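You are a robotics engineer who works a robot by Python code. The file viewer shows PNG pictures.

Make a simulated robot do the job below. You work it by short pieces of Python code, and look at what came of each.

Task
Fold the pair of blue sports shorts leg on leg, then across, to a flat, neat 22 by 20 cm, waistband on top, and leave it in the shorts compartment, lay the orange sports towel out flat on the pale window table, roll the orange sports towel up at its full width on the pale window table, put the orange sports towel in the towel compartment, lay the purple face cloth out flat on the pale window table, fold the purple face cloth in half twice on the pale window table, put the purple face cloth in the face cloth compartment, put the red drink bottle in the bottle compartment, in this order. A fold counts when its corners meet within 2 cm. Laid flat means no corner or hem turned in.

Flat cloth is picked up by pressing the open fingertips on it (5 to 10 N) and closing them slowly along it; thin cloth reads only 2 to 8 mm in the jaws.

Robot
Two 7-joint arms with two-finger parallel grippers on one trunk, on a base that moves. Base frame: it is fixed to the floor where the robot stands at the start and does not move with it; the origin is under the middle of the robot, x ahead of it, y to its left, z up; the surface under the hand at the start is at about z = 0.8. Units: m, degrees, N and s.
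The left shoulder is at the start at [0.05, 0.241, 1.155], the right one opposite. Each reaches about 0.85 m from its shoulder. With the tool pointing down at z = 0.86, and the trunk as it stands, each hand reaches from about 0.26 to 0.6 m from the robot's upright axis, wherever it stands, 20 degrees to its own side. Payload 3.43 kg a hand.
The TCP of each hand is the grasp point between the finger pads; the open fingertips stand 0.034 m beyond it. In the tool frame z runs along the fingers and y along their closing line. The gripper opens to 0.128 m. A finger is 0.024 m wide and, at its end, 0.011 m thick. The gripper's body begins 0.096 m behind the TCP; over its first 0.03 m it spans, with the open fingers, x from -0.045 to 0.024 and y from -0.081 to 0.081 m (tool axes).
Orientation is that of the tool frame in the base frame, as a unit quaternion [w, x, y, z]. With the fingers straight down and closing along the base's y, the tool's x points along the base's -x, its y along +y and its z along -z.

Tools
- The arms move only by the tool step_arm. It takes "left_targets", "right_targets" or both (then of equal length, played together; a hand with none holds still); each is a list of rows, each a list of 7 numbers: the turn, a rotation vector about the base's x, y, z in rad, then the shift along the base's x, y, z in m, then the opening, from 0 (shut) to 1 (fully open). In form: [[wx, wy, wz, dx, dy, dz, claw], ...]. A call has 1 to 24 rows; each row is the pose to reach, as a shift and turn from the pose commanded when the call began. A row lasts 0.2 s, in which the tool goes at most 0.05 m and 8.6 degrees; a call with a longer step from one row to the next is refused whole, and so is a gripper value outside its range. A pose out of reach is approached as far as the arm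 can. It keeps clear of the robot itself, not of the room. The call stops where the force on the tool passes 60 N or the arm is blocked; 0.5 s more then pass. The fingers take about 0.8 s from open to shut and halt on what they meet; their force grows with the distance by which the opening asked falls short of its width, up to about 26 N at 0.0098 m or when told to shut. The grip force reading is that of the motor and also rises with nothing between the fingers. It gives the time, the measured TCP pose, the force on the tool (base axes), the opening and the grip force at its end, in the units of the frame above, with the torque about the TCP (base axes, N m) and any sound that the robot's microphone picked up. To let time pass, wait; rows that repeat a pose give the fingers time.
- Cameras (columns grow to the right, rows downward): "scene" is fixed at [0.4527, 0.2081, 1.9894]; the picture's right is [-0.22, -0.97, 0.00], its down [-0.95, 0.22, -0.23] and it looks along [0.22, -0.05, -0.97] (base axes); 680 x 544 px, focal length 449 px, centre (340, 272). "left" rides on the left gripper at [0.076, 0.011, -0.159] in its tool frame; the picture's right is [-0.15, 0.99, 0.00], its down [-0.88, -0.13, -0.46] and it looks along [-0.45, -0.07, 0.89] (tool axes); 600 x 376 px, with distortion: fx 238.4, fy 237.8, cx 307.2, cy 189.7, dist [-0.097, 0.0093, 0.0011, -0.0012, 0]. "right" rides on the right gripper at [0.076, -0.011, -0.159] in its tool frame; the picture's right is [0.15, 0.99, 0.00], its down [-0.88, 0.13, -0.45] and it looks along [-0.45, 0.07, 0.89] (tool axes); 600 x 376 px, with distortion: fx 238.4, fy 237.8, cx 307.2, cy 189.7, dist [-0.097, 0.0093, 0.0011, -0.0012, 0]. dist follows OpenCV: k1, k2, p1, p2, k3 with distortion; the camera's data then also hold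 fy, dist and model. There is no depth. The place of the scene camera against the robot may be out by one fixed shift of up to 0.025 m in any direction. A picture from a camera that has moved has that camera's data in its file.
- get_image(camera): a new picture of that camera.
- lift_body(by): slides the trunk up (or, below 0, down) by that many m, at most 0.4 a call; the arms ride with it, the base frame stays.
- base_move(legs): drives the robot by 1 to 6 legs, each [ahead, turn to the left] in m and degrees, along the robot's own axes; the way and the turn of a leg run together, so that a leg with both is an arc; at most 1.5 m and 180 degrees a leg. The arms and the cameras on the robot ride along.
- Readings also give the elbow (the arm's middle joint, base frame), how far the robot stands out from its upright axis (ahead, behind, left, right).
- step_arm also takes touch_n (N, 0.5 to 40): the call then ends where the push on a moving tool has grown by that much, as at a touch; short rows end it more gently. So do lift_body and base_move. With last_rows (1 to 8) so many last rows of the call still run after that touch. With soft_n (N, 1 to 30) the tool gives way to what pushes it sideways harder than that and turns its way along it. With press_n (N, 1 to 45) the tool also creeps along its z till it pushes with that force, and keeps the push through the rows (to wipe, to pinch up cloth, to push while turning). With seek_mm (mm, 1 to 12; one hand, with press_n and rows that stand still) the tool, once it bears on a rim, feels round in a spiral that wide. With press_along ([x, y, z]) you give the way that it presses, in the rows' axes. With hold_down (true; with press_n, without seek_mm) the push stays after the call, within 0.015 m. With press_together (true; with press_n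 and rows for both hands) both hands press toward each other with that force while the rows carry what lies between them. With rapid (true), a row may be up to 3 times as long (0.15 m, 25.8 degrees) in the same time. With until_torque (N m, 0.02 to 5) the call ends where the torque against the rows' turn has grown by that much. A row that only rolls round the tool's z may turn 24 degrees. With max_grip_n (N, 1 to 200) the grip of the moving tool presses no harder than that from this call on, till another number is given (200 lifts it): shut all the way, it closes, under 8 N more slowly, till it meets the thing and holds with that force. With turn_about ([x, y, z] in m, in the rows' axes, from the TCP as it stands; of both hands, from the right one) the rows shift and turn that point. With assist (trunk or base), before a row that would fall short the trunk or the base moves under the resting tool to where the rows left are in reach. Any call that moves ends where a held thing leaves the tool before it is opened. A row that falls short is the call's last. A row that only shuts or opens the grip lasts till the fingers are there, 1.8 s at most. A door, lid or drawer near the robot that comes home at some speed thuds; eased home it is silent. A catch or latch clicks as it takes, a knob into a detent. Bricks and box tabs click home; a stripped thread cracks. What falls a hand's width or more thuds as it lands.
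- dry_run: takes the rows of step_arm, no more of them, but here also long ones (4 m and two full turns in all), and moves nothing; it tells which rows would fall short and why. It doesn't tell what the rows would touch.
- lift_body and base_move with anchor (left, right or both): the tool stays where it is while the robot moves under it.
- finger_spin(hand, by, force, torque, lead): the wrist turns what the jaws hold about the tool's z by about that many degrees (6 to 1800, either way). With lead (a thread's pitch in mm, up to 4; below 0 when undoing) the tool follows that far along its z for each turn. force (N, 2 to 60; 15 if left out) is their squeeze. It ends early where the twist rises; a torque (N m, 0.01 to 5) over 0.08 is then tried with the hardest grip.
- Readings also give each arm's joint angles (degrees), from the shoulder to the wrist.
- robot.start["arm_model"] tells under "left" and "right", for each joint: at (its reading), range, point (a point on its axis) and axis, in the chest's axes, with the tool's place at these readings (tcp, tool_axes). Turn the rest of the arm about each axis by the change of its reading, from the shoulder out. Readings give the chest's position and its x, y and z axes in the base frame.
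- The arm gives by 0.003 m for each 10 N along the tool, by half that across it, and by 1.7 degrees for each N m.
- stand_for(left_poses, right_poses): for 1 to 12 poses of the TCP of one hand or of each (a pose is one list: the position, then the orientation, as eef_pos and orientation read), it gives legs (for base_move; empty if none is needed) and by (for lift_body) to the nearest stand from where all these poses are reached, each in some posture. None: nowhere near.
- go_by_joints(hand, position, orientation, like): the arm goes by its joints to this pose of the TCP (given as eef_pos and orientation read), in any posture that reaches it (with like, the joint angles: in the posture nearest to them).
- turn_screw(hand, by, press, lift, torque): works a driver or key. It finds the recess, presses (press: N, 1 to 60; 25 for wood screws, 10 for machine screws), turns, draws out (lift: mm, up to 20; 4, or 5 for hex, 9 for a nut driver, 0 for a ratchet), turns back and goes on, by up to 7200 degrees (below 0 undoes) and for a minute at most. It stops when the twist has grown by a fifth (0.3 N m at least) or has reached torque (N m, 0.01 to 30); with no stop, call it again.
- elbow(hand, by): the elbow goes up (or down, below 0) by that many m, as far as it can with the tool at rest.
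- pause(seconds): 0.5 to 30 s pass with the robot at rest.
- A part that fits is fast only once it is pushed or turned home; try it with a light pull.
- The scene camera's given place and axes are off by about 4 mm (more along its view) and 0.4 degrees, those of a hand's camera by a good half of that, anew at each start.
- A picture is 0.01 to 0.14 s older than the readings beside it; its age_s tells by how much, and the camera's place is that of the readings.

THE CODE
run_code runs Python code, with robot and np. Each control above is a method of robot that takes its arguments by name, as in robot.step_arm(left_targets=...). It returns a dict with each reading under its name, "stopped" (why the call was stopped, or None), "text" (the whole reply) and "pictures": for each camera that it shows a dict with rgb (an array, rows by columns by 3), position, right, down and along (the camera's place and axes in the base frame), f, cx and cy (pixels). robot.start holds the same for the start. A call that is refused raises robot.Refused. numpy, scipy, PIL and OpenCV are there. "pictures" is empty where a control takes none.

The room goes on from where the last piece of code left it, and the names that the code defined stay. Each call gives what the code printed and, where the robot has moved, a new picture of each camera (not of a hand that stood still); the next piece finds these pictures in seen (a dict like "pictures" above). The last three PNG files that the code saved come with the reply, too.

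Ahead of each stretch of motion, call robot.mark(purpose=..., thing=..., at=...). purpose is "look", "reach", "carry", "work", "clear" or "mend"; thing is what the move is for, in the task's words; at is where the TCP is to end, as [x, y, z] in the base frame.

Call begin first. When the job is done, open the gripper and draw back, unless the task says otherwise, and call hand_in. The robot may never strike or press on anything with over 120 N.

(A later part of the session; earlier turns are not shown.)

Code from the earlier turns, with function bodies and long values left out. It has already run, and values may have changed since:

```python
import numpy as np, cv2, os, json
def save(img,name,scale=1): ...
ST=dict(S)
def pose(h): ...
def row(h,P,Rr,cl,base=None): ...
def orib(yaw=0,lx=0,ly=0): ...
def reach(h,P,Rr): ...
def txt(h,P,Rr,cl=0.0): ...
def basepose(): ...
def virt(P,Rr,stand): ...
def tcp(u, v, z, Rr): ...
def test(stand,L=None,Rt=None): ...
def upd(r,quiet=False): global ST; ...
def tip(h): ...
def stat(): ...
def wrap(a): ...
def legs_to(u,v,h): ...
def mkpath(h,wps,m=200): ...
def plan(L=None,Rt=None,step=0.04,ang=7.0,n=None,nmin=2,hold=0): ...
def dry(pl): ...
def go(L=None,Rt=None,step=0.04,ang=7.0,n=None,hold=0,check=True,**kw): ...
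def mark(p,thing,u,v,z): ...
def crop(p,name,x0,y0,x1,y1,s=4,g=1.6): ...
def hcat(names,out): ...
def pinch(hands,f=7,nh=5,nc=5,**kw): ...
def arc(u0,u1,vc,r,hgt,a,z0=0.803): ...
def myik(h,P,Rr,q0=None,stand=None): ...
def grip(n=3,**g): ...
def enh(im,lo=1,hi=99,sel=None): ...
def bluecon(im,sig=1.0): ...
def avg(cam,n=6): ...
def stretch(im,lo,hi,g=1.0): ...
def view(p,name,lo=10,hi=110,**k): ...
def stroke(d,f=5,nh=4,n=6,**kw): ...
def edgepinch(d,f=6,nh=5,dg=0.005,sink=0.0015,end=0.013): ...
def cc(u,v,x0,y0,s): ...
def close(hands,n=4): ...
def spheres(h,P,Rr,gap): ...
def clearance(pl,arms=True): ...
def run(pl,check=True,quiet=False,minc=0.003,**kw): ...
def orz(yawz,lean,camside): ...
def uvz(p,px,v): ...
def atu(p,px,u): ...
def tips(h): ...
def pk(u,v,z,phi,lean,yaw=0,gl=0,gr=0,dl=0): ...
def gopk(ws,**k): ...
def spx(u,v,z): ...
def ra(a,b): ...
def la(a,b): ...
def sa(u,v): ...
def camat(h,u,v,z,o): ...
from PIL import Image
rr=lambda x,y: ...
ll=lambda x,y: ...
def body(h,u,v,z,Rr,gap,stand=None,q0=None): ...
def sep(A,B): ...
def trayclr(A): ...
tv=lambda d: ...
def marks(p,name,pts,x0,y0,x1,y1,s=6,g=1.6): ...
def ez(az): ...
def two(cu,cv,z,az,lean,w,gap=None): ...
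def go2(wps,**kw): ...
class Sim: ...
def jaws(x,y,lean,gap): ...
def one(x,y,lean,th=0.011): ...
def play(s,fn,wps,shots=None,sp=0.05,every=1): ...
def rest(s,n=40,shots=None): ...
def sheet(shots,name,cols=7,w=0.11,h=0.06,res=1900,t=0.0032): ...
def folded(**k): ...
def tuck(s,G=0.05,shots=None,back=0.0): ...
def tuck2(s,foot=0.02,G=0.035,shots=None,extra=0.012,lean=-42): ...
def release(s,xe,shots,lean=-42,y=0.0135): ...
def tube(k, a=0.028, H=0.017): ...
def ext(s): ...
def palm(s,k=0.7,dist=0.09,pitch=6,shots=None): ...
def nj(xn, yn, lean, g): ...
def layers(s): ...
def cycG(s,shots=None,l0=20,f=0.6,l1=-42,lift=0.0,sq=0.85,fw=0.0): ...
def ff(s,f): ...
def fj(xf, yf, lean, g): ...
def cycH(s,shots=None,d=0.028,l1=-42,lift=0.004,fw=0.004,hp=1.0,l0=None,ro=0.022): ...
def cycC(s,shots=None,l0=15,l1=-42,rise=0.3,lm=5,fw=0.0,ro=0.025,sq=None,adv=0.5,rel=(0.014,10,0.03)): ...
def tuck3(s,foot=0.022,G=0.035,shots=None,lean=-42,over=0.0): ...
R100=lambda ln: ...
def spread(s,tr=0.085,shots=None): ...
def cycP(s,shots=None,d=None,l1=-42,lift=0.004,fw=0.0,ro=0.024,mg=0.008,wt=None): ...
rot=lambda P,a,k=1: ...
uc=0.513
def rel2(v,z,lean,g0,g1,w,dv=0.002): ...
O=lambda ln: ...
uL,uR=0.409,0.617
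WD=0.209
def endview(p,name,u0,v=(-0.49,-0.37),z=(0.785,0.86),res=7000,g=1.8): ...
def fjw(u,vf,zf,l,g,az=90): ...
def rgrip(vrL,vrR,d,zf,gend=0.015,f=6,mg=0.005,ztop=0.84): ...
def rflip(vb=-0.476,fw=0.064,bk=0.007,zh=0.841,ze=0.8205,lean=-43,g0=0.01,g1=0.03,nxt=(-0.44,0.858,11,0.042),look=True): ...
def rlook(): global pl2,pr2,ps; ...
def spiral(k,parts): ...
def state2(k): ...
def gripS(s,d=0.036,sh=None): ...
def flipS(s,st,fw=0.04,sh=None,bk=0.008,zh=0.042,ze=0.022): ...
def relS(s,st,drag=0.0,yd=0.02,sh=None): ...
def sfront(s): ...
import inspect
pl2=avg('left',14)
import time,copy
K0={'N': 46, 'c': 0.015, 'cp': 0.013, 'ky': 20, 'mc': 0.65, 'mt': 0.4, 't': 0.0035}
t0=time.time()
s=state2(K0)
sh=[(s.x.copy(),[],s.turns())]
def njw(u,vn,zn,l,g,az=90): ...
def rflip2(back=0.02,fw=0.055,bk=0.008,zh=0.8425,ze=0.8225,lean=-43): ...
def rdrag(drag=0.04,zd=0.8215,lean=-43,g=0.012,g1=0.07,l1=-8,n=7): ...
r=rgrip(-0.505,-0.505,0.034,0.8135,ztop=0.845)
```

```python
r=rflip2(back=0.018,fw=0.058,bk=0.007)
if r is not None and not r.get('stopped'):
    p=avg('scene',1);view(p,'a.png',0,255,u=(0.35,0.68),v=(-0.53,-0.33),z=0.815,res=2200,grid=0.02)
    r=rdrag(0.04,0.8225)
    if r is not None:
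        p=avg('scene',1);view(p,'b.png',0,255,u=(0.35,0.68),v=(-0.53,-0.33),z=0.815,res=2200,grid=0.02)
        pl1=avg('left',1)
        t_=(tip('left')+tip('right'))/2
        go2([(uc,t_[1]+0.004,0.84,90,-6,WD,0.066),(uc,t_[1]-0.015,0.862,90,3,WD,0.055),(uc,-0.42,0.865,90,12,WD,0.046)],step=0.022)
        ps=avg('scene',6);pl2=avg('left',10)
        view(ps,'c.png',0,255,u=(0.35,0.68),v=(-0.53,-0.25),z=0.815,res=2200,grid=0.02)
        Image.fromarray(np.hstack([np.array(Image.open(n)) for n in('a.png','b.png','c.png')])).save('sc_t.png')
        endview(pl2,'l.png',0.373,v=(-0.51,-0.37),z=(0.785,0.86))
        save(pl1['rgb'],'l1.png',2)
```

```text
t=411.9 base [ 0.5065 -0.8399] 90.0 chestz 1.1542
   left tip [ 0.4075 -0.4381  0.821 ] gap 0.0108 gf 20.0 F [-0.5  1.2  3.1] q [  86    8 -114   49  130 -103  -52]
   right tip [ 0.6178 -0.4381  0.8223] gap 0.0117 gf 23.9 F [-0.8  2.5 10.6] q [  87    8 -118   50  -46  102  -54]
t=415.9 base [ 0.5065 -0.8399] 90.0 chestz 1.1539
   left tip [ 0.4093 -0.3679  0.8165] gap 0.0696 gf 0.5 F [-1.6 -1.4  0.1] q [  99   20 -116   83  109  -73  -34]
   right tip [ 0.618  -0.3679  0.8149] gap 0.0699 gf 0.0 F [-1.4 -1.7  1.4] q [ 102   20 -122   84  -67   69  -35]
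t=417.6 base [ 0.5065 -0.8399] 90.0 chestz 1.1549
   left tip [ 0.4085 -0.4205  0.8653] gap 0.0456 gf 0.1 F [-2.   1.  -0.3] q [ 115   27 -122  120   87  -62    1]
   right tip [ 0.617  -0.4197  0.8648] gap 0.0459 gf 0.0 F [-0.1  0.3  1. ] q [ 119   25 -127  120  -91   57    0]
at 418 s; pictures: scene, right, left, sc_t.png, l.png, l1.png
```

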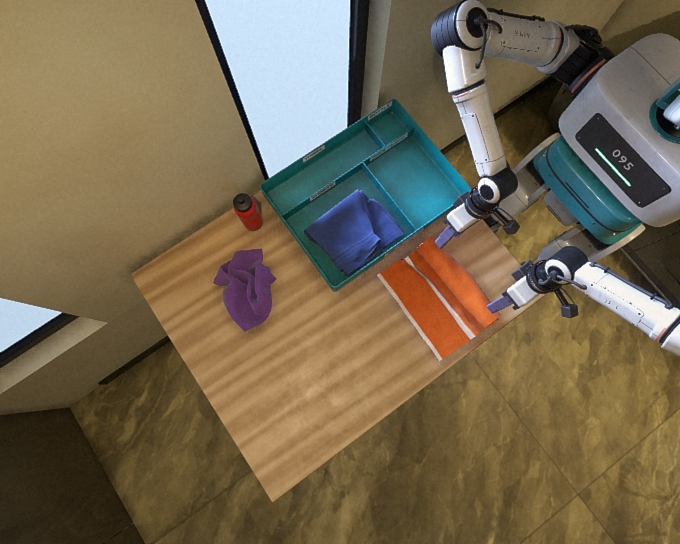

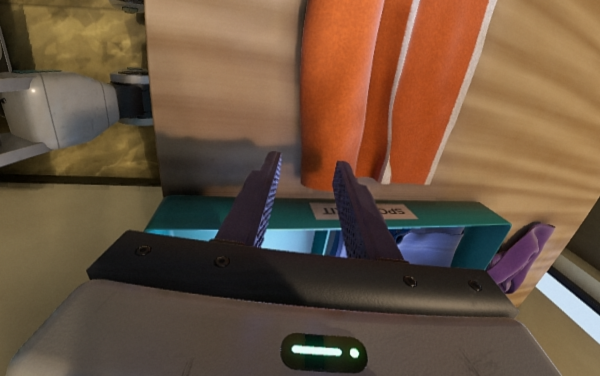

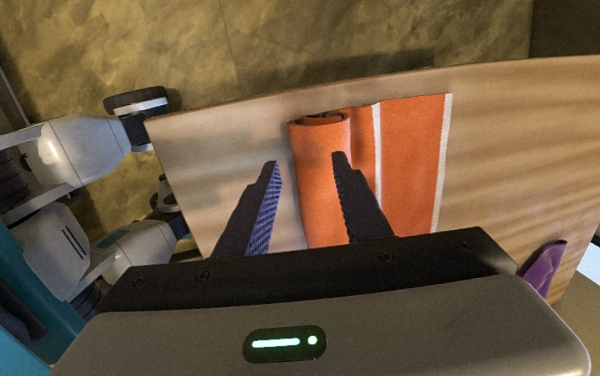

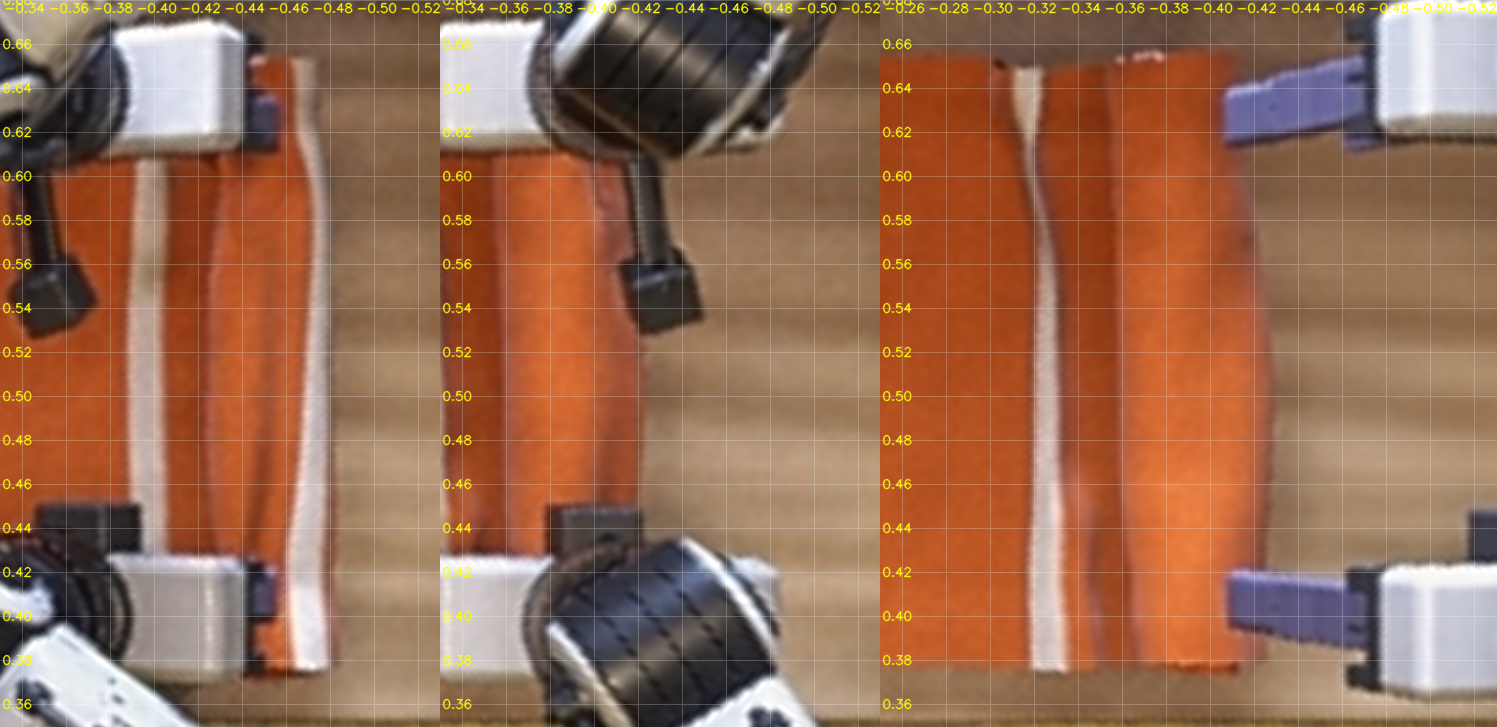

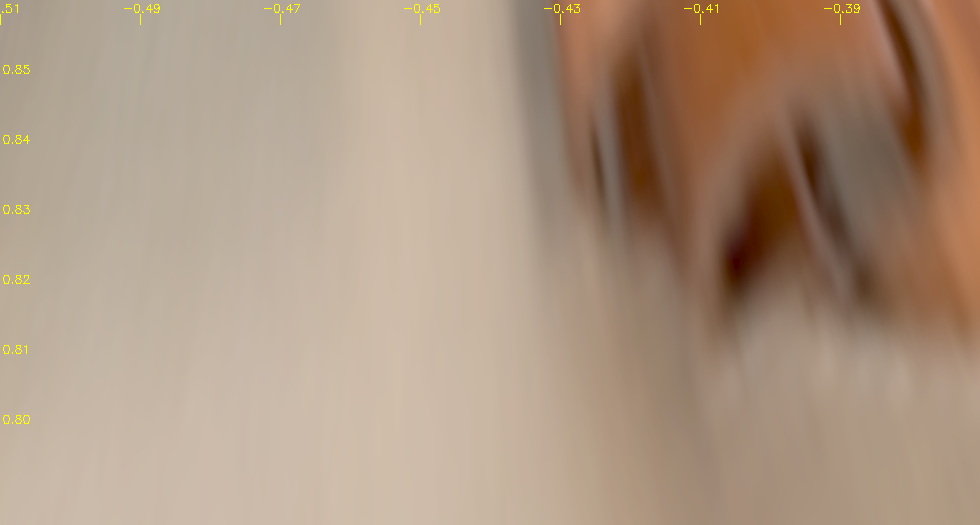

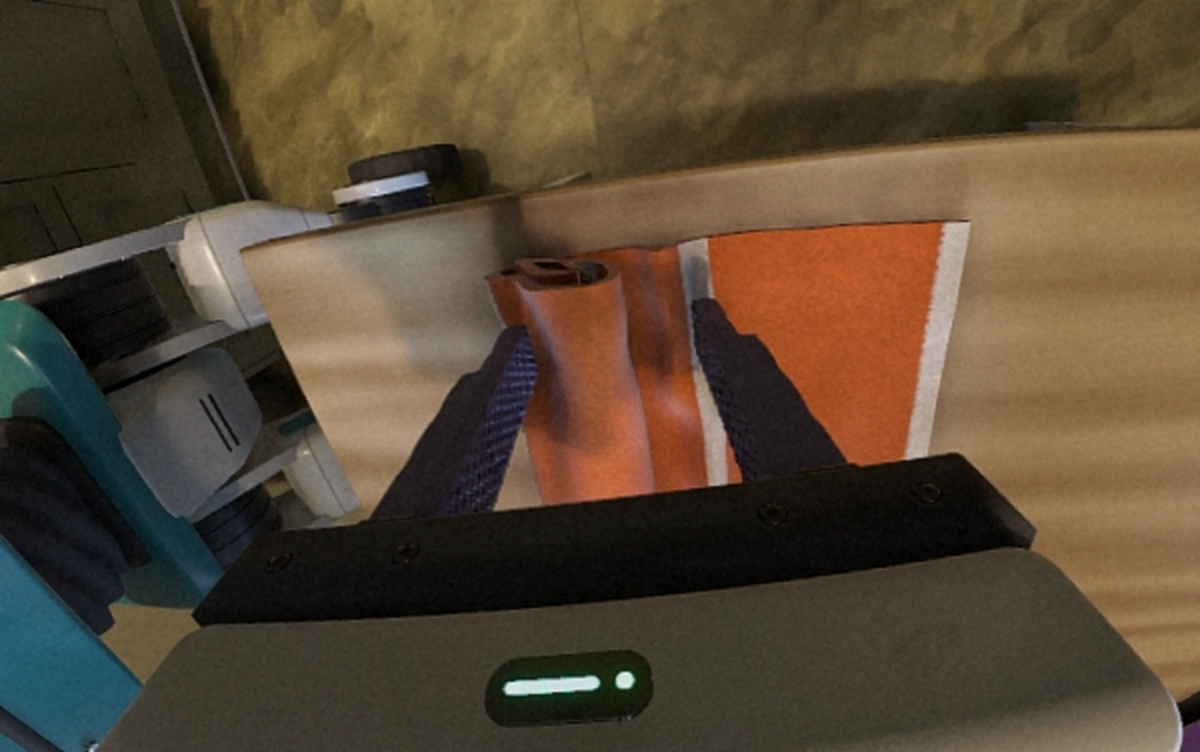

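```python
ps=avg('scene',10);pl2=avg('left',16);pr2=avg('right',6)
view(ps,'sc_t.png',0,255,u=(0.35,0.68),v=(-0.47,-0.19),z=0.815,res=2800,grid=0.02)
crop(pl2,'l.png',270,85,460,185,7,1.5)
crop(pr2,'r.png',270,0,520,210,4,1.5)
```

```text
at 418 s; pictures: sc_t.png, l.png, r.png
```

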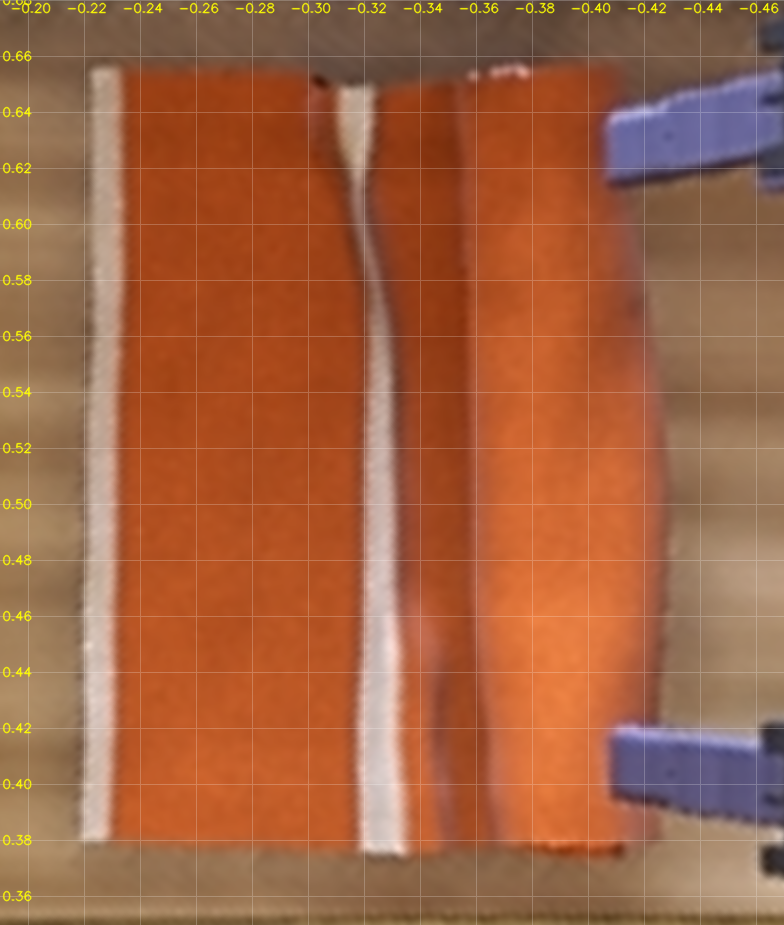

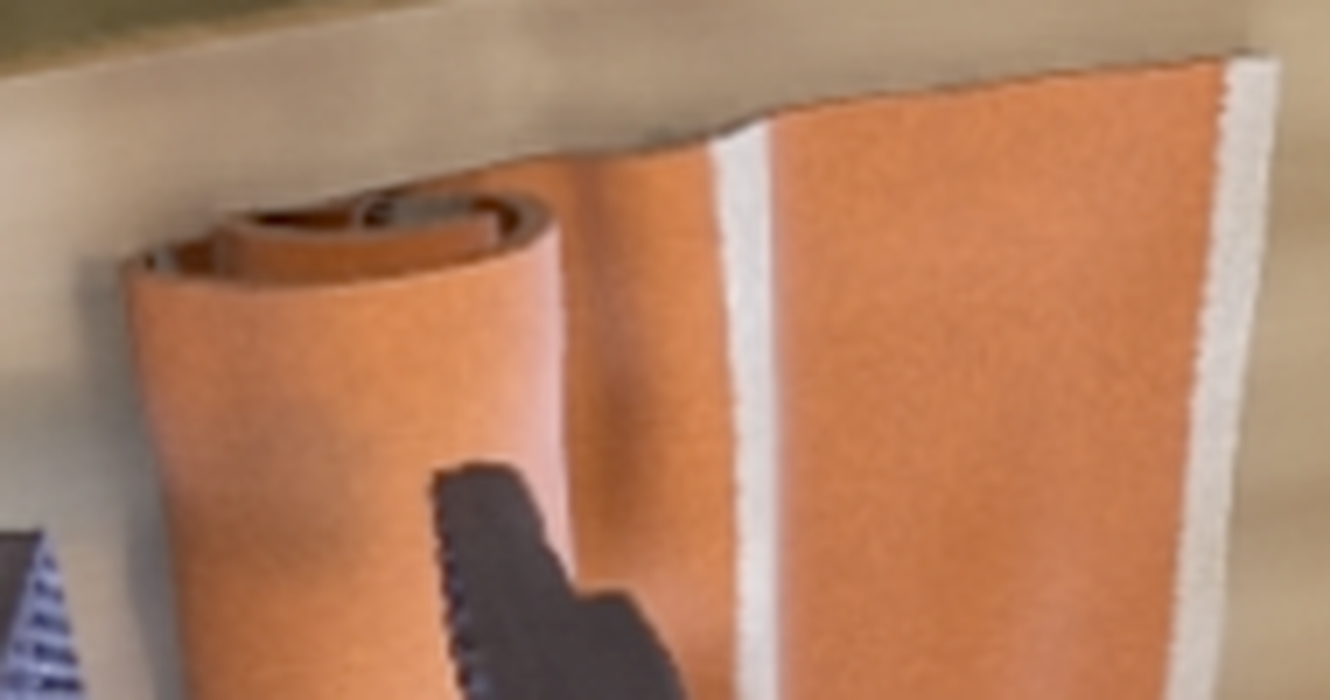

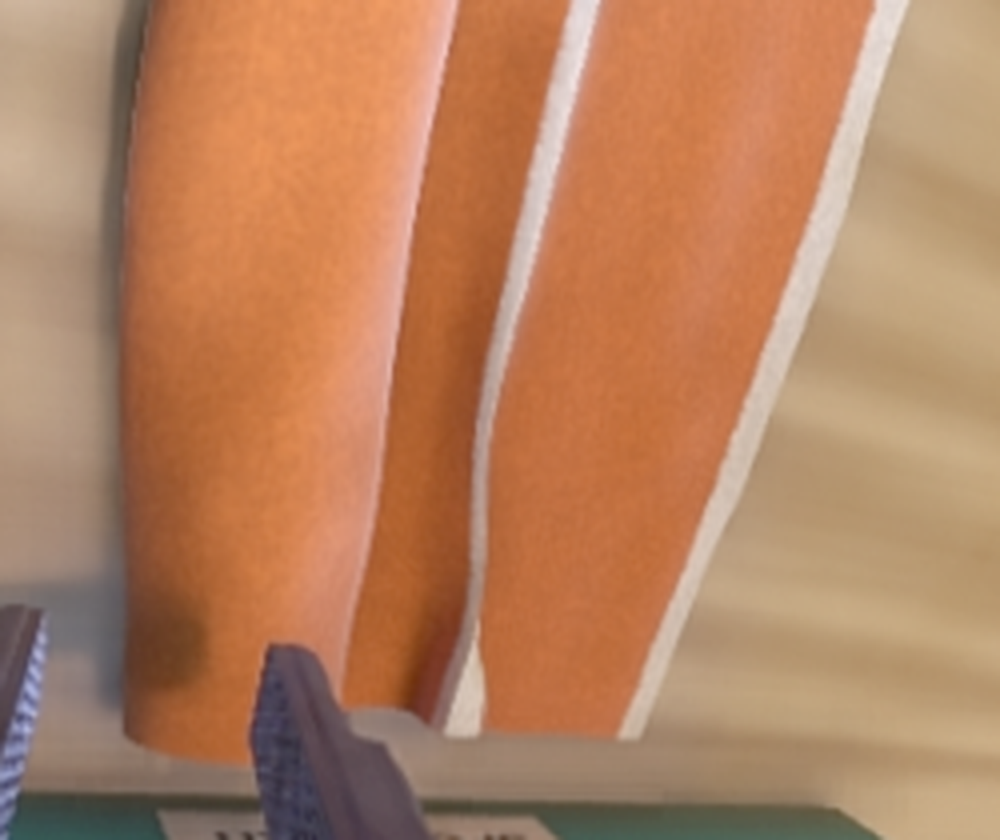

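```python
mark('work','orange sports towel',uR,-0.42,0.825)
r=rgrip(-0.424,-0.413,0.034,0.8150,ztop=0.853)
print(ST.keys() if isinstance(ST,dict) else type(ST))
```

```text
t=419.2 base [ 0.5065 -0.8399] 90.0 chestz 1.1535
   left tip [ 0.4086 -0.409   0.8137] gap 0.0408 gf 0.0 F [-0.6  0.4  1.7] q [ 108   24 -126  118   76  -58    6]
   right tip [ 0.6166 -0.3991  0.8138] gap 0.0402 gf 0.9 F [-1.  -0.1  2.4] q [ 110   24 -128  116 -103   56    5]
t=422.0 base [ 0.5065 -0.8399] 90.0 chestz 1.1535
   left tip [ 0.4106 -0.3978  0.8132] gap 0.0117 gf 26.1 F [-0.8 -1.2  6.9] q [ 107   23 -128  123   58  -62   21]
   right tip [ 0.6173 -0.3869  0.8137] gap 0.0120 gf 25.9 F [-2.  -2.1  5.6] q [ 109   24 -130  122 -121   59   20]
dict_keys(['stopped', 'text', 'time', 'left_eef_pos', 'left_orientation', 'left_force', 'left_moment', 'left_finger_gap', 'left_gripper_force', 'left_joint angles', 'left_elbow', 'right_eef_pos', 'right_orientation', 'right_force', 'right_moment', 'right_finger_gap', 'right_gripper_force', 'right_joint angles', 'right_elbow', 'trunk travel left (down, up)', 'robot x, y, heading', 'stands out', 'chest position', 'chest axes', 'pictures', 'arm_model', "left joints allow a turn about the tool's z of", "right joints allow a turn about the tool's z of", 'left_mean force', 'right_mean force', 'left_still pressing with', 'cut short', 'stops so far', 'stopped in leg 1'])
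at 422 s; pictures: scene, right, left
```

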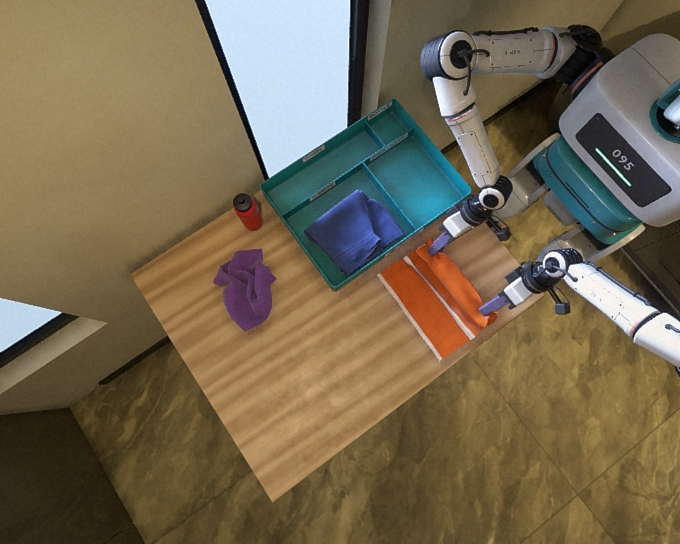

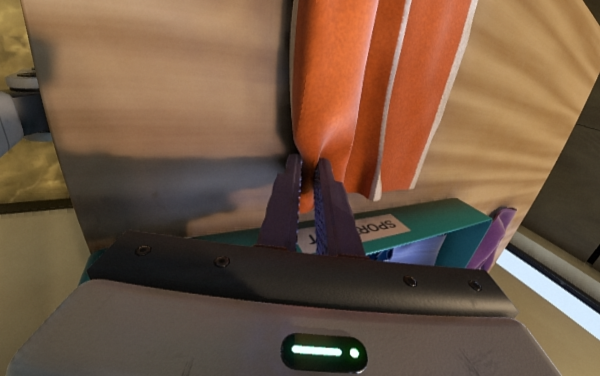

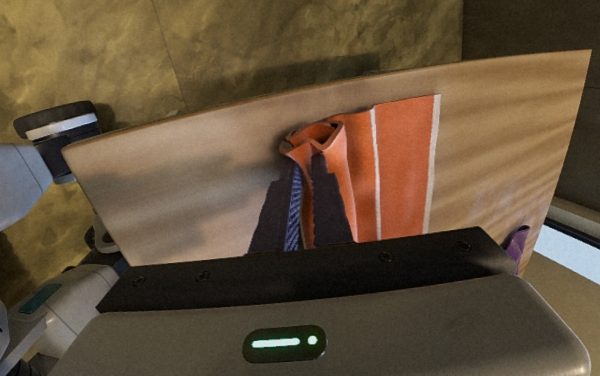

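```python
vb=-0.482;fw=0.068;bk=0.006;zh=0.8445;ze=0.826;lean=-43
r=go2([(uc,-0.41,0.822,90,21,WD),(uc,-0.452,0.828,90,12,WD+0.001),(uc,vb+0.009,zh-0.011,90,2,WD+0.001),(uc,vb,zh-0.003,90,-18,WD+0.002),(uc,vb+0.01,zh+0.002,90,-34,WD+0.002),(uc,vb+(fw+bk)*0.6,zh-0.002,90,lean,WD+0.002),(uc,vb+fw+bk-0.003,ze+0.011,90,lean,WD+0.002),(uc,vb+fw+bk,ze+0.005,90,lean,WD+0.001),(uc,vb+fw,ze,90,lean,WD)],step=0.015)
ps=avg('scene',4);pl2=avg('left',6)
view(ps,'sc_t.png',0,255,u=(0.35,0.68),v=(-0.51,-0.25),z=0.815,res=2500,grid=0.02)
crop(pl2,'l.png',220,85,440,200,6,1.5)
```

```text
t=425.9 base [ 0.5065 -0.8399] 90.0 chestz 1.1536
   left tip [ 0.4071 -0.4128  0.8238] gap 0.0093 gf 20.5 F [0.8 1.1 2.3] q [  84    2 -115   35  130 -108  -59]
   right tip [ 0.6175 -0.4124  0.825 ] gap 0.0108 gf 22.9 F [-1.6  0.8  4.5] q [  85    3 -117   37  -48  107  -59]
at 426 s; pictures: scene, right, left, sc_t.png, l.png
```

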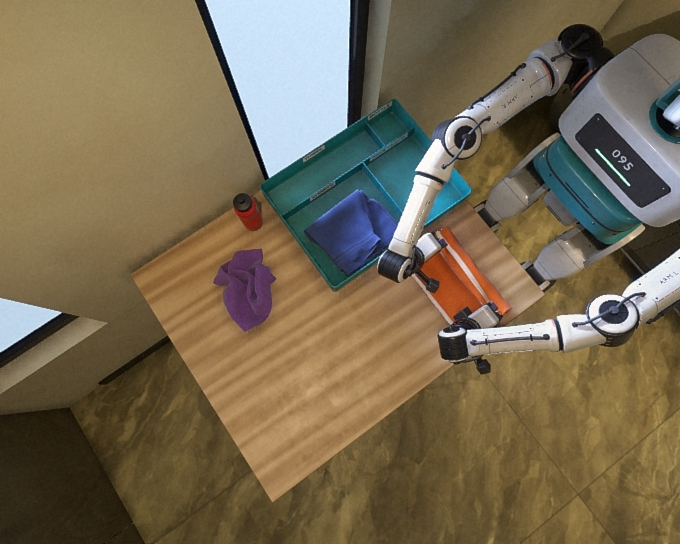

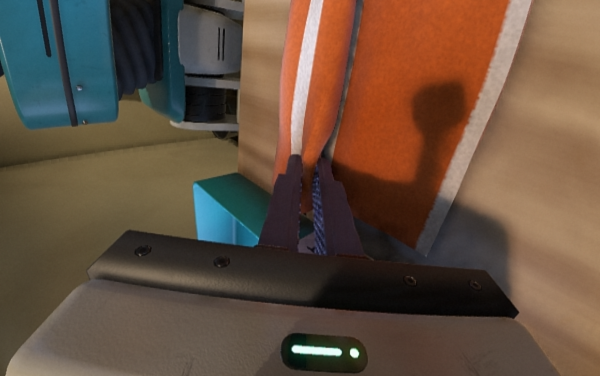

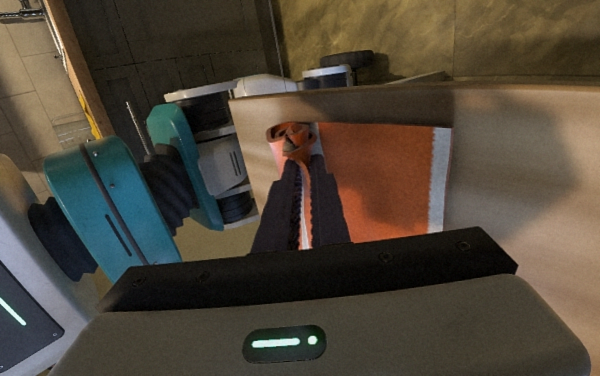

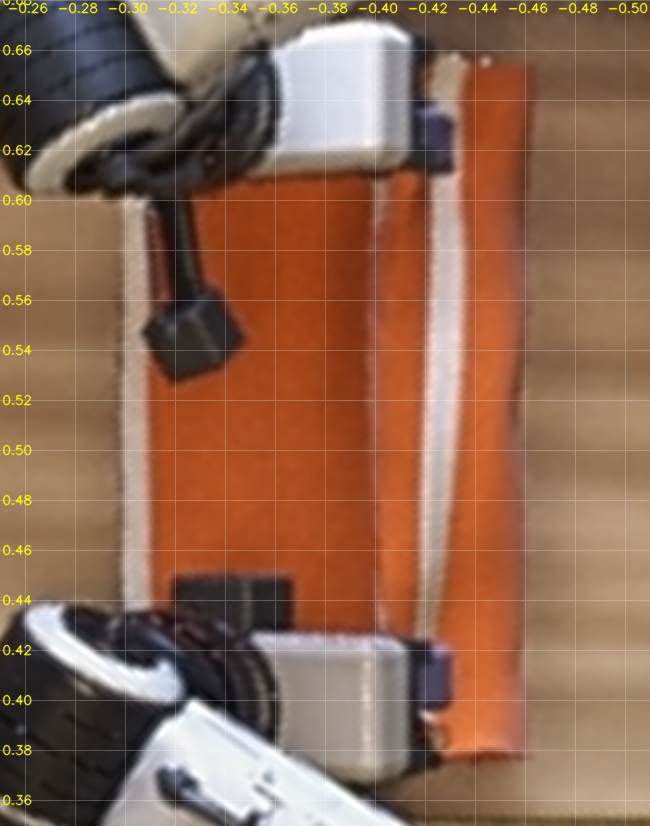

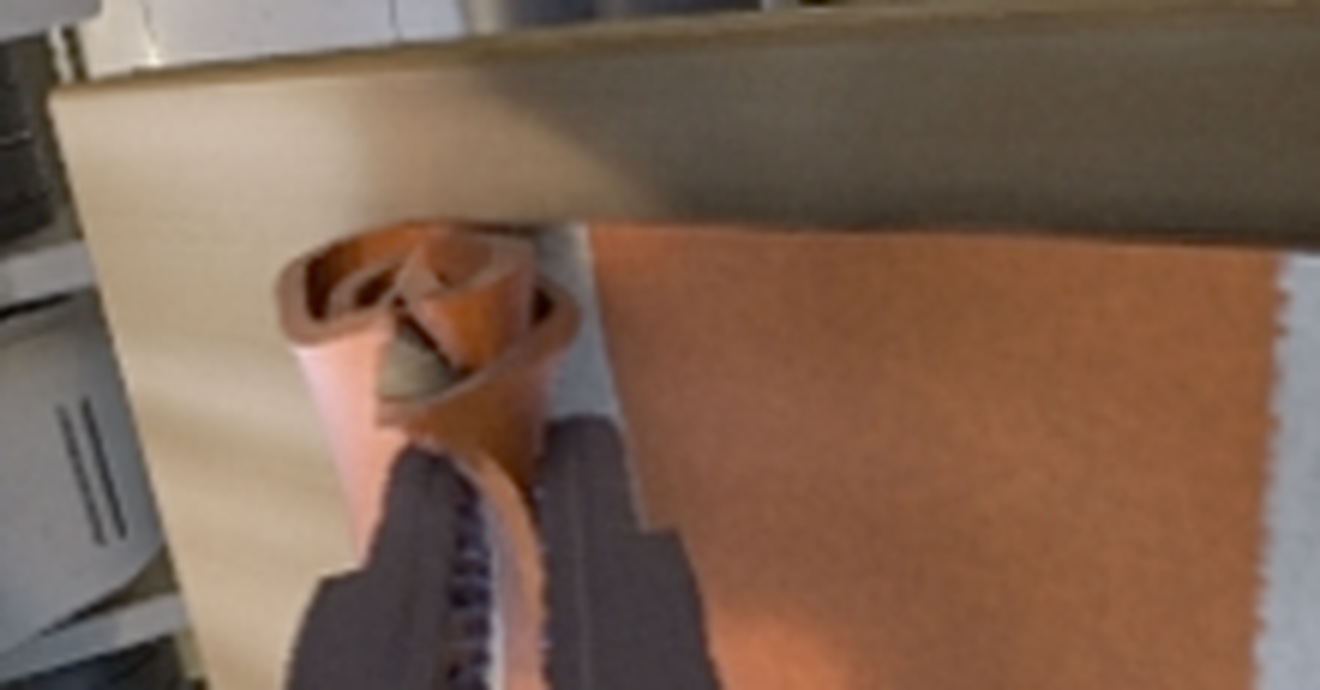

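```python
rel2(0,0,-43,0.011,0.034,WD,dv=0.002);ve=-0.4135
r=go2([(uc,ve+0.014,0.843,90,-36,WD,0.04),(uc,ve+0.035,0.862,90,-20,WD,0.046),(uc,-0.34,0.862,90,0,WD+0.015,0.046)],step=0.02)
ps=avg('scene',8);pl2=avg('left',12);pr2=avg('right',4)
view(ps,'sc_t.png',0,255,u=(0.35,0.68),v=(-0.51,-0.25),z=0.815,res=2800,grid=0.02)
crop(pl2,'l.png',160,85,400,200,6,1.5)
```

```text
t=428.7 base [ 0.5065 -0.8399] 90.0 chestz 1.1537
   left tip [ 0.4008 -0.3397  0.8624] gap 0.0471 gf 0.1 F [-0.4 -0.4 -0.4] q [ 107   22 -119   87  108  -70  -32]
   right tip [ 0.6245 -0.3397  0.8617] gap 0.0468 gf 0.1 F [ 0.6 -1.8  0.7] q [ 109   22 -121   88  -70   68  -32]
at 429 s; pictures: scene, right, left, sc_t.png, l.png
```

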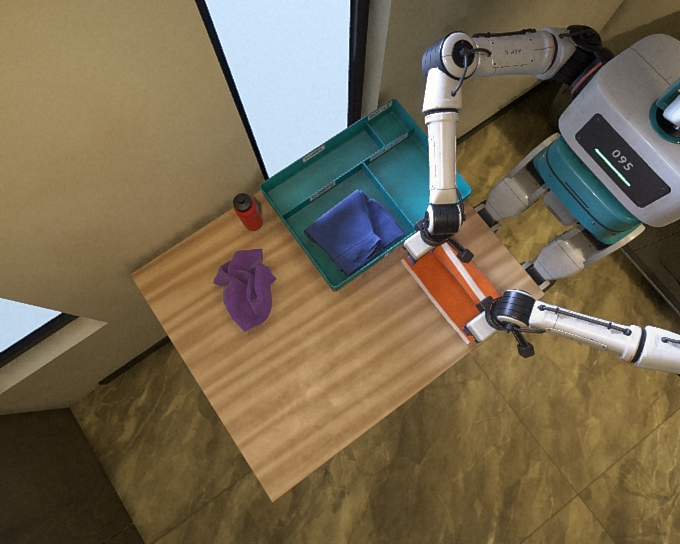

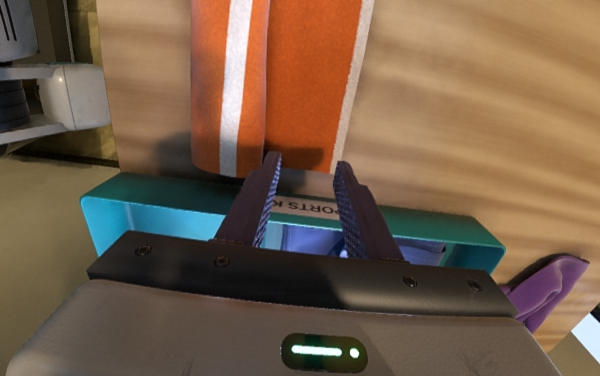

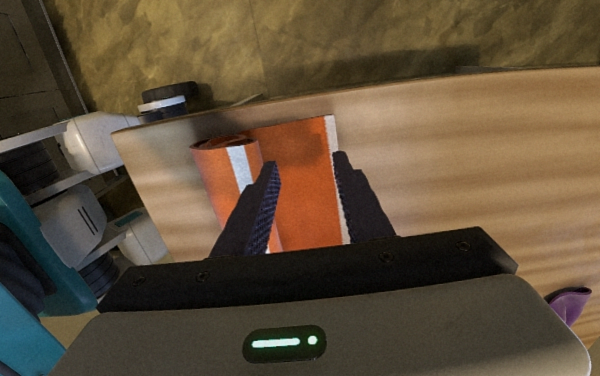

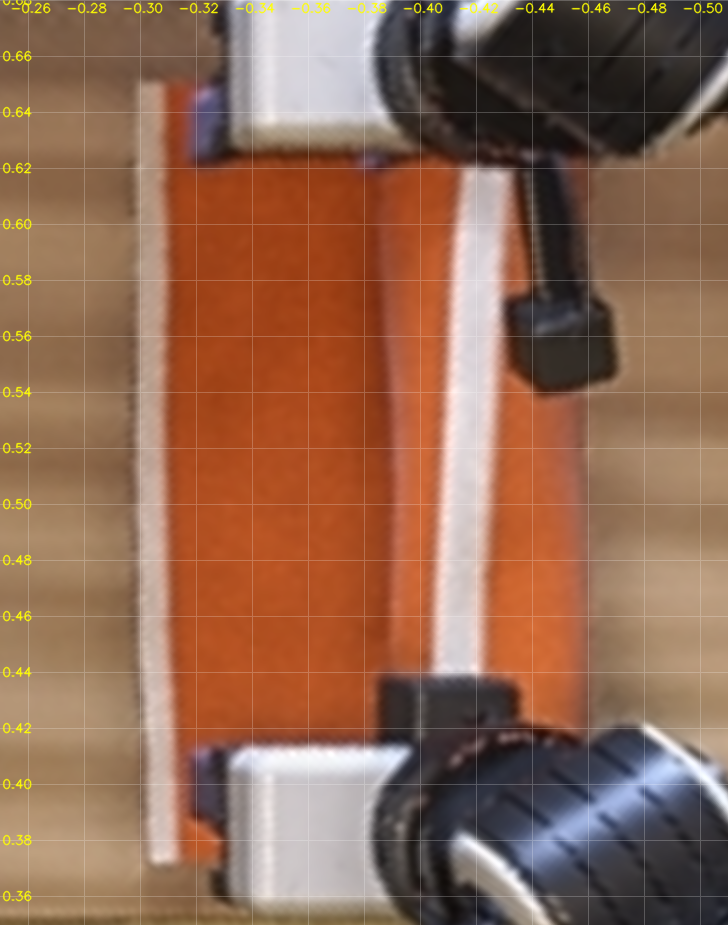

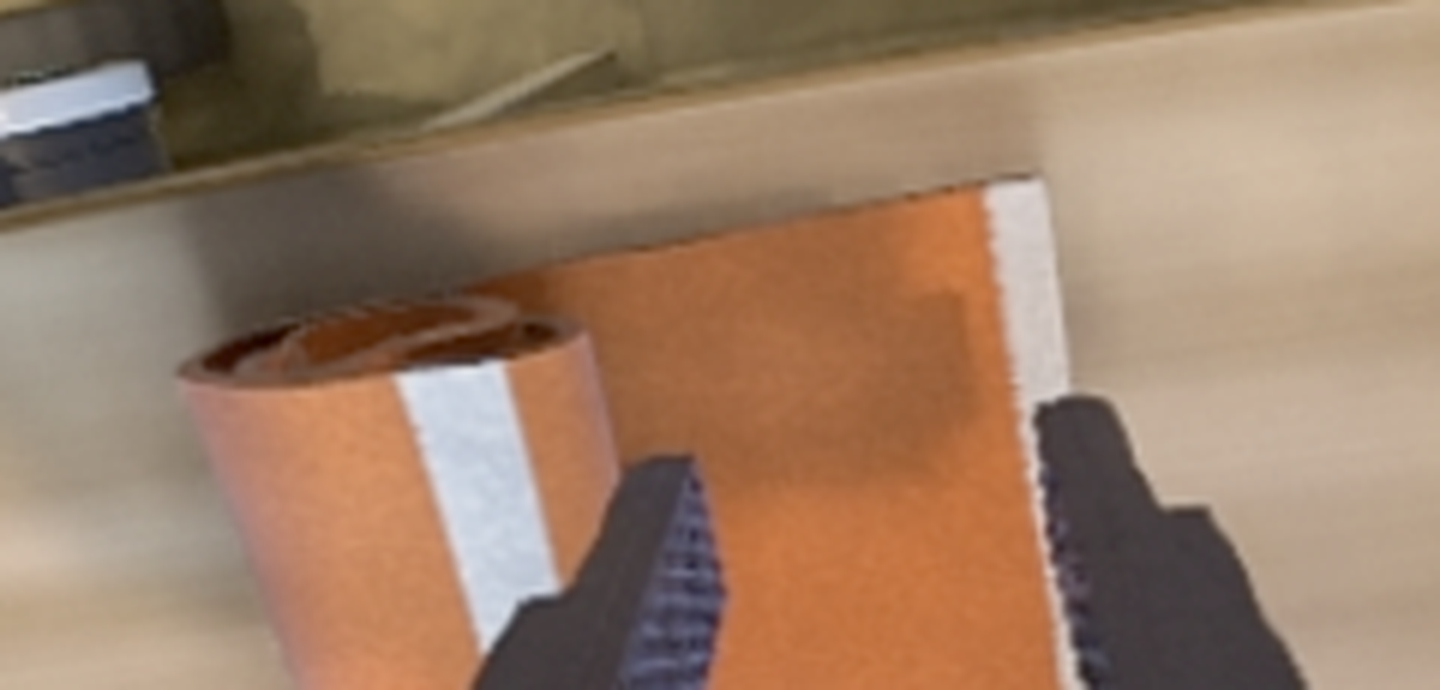

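```python
view(ps,'a.png',0,255,u=(0.35,0.68),v=(-0.35,-0.27),z=0.804,res=2800,grid=0.01)
view(pl2,'b.png',0,255,u=(0.35,0.68),v=(-0.35,-0.27),z=0.804,res=2800,grid=0.01)
view(pr2,'c.png',0,255,u=(0.35,0.68),v=(-0.35,-0.27),z=0.804,res=2800,grid=0.01)
Image.fromarray(np.hstack([np.array(Image.open(n)) for n in('a.png','b.png','c.png')])).save('sc_t.png')
endview(pl2,'l.png',0.373,v=(-0.48,-0.36),z=(0.785,0.86))
endview(pr2,'r.png',0.652,v=(-0.48,-0.36),z=(0.785,0.86))
```

```text
at 429 s; pictures: sc_t.png, l.png, r.png
```

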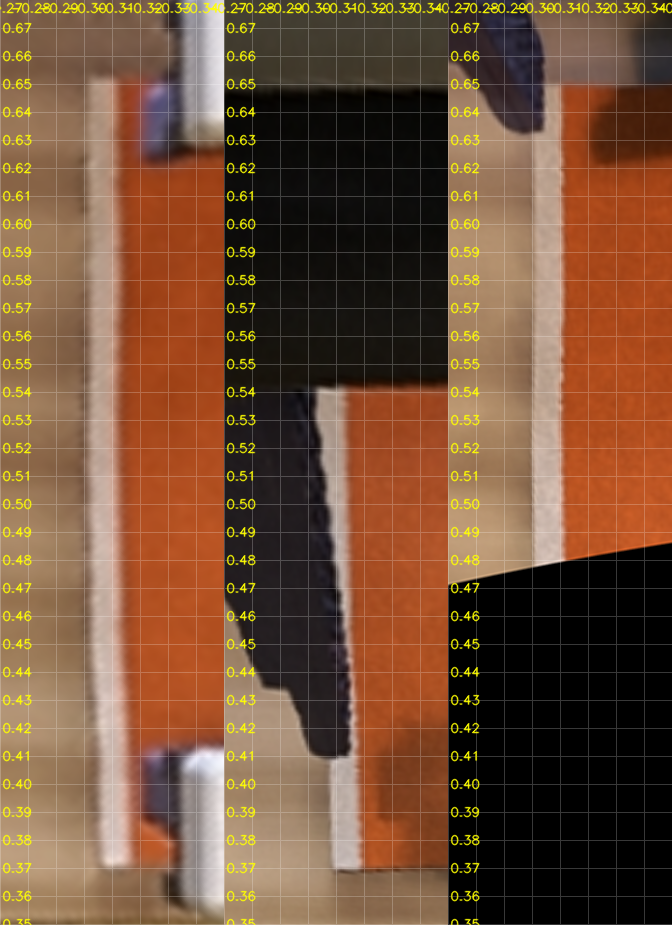

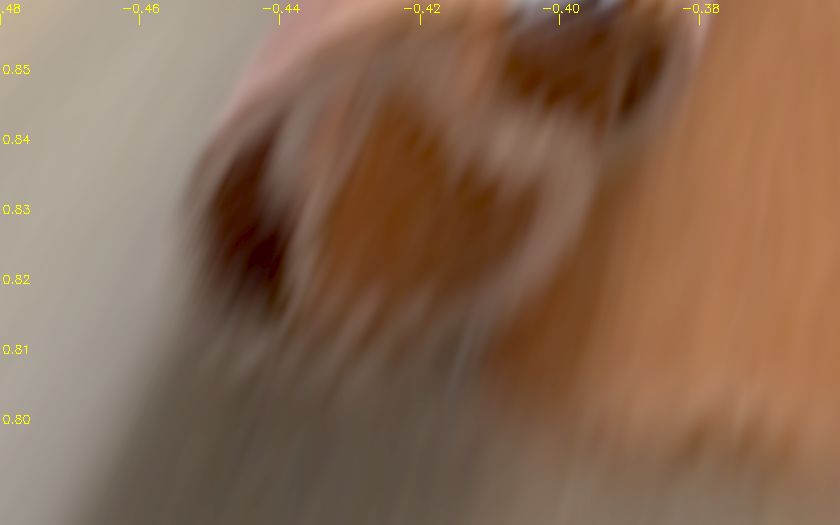

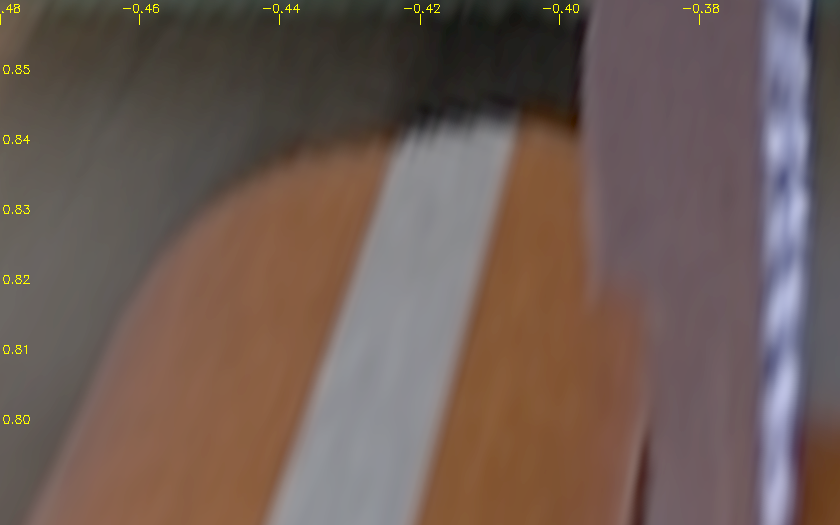

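```python
u1,u2=0.392,0.629
print(test if 0 else '')
# check the end pose of the wrap first (no motion)
for ln in (32,40,45):
    pl=plan([(u1,-0.44,0.86,O(ln),0.03)],[(u2,-0.44,0.86,O(ln),0.03)]);print(ln,clearance(pl)[0].round(3) if hasattr(clearance(pl)[0],'round') else clearance(pl),dry(pl))
mark('reach','orange sports towel',u2,-0.316,0.84)
r=go([(u1,-0.323,0.83,O(-3),0.042),(u1,-0.322,0.8075,O(-3),0.042)],[(u2,-0.317,0.83,O(-3),0.042),(u2,-0.316,0.8075,O(-3),0.042)],step=0.016)
if r is not None:
    r=edgepinch({'left':(0,-1),'right':(0,-1)},f=7,nh=4)
```

```text
32 (0.065, 0, (25, 28)) every row is in reach
40 (0.064, 0, (25, 28)) every row is in reach
45 (0.064, 0, (25, 28)) right hand would fall short: row 7 (row 7: joint 4 at its end (1 is at the shoulder); short by 0.004 m and 1.0 degrees; the last pose is in reach with the trunk moved by 0.05 m; with assist the robot looks for a place from which the rows are in reach)
t=430.3 base [ 0.5065 -0.8399] 90.0 chestz 1.154
   left tip [ 0.3924 -0.3224  0.8069] gap 0.0411 gf 0.1 F [-1.5  0.5 -0.5] q [  99   19 -120   77  108  -68  -38]
   right tip [ 0.6296 -0.3166  0.8076] gap 0.0438 gf 0.1 F [-0.4  0.3  2.3] q [ 100   18 -122   76  -70   68  -39]
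t=433.5 base [ 0.5065 -0.8399] 90.0 chestz 1.154
   left tip [ 0.3931 -0.3384  0.8033] gap 0.0045 gf 6.5 F [-1.7  2.9  5.7] q [ 100   20 -120   82  106  -67  -35]
   right tip [ 0.6287 -0.3324  0.8028] gap 0.0045 gf 25.7 F [0.4 1.4 8.2] q [ 101   20 -122   81  -72   66  -36]
at 434 s; pictures: scene, right, left
```

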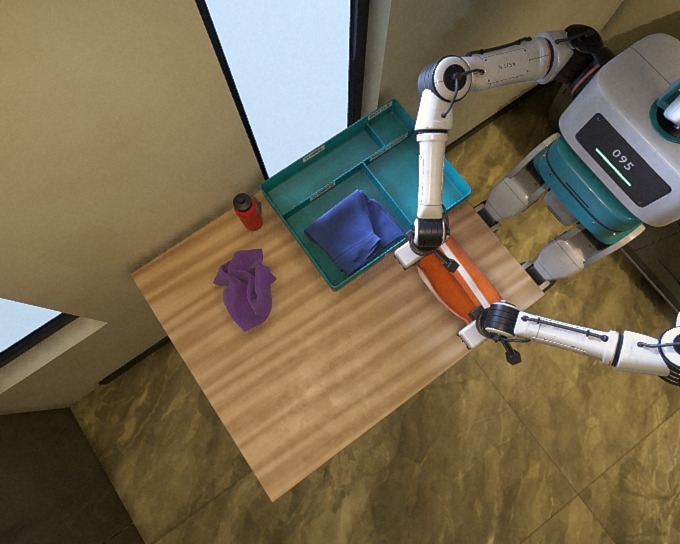

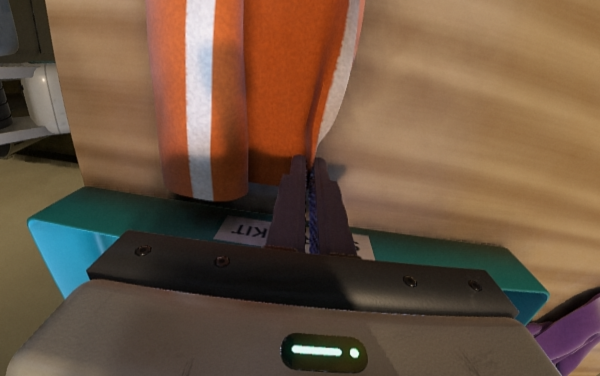

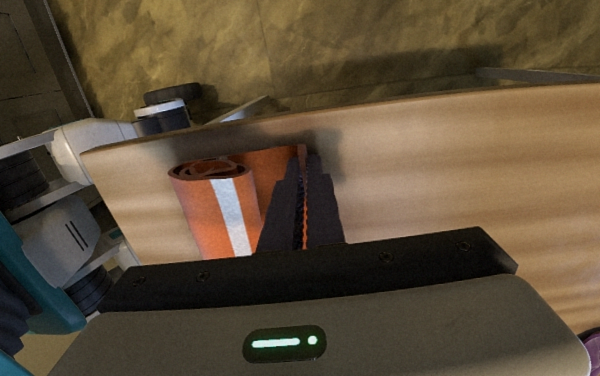

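```python
mark('work','orange sports towel',u2,-0.44,0.875)
path=[(-0.341,0.822,0),(-0.356,0.844,8),(-0.385,0.858,20),(-0.410,0.855,31),(-0.428,0.851,37),(-0.443,0.848,40)]
r=go([(u1-0.001,v-0.002,z,O(l),None) for v,z,l in path],[(u2+0.002,v+0.001,z,O(l),None) for v,z,l in path],step=0.014,ang=5)
ps=avg('scene',4);pl2=avg('left',6)
view(ps,'sc_t.png',0,255,u=(0.35,0.68),v=(-0.53,-0.33),z=0.825,res=2500,grid=0.02)
crop(pl2,'l.png',220,85,440,200,6,1.5)
```

```text
t=436.6 base [ 0.5065 -0.8399] 90.0 chestz 1.1537
   left tip [ 0.3907 -0.4457  0.8432] gap 0.0042 gf 5.0 F [ 0.8  2.7 -0.7] q [ 106   20 -133  143   36  -82   46]
   right tip [ 0.6311 -0.4428  0.8439] gap 0.0042 gf 25.8 F [-2.8 -0.7 -0.2] q [ 106   22 -132  143 -143   82   44]
at 437 s; pictures: scene, right, left, sc_t.png, l.png
```

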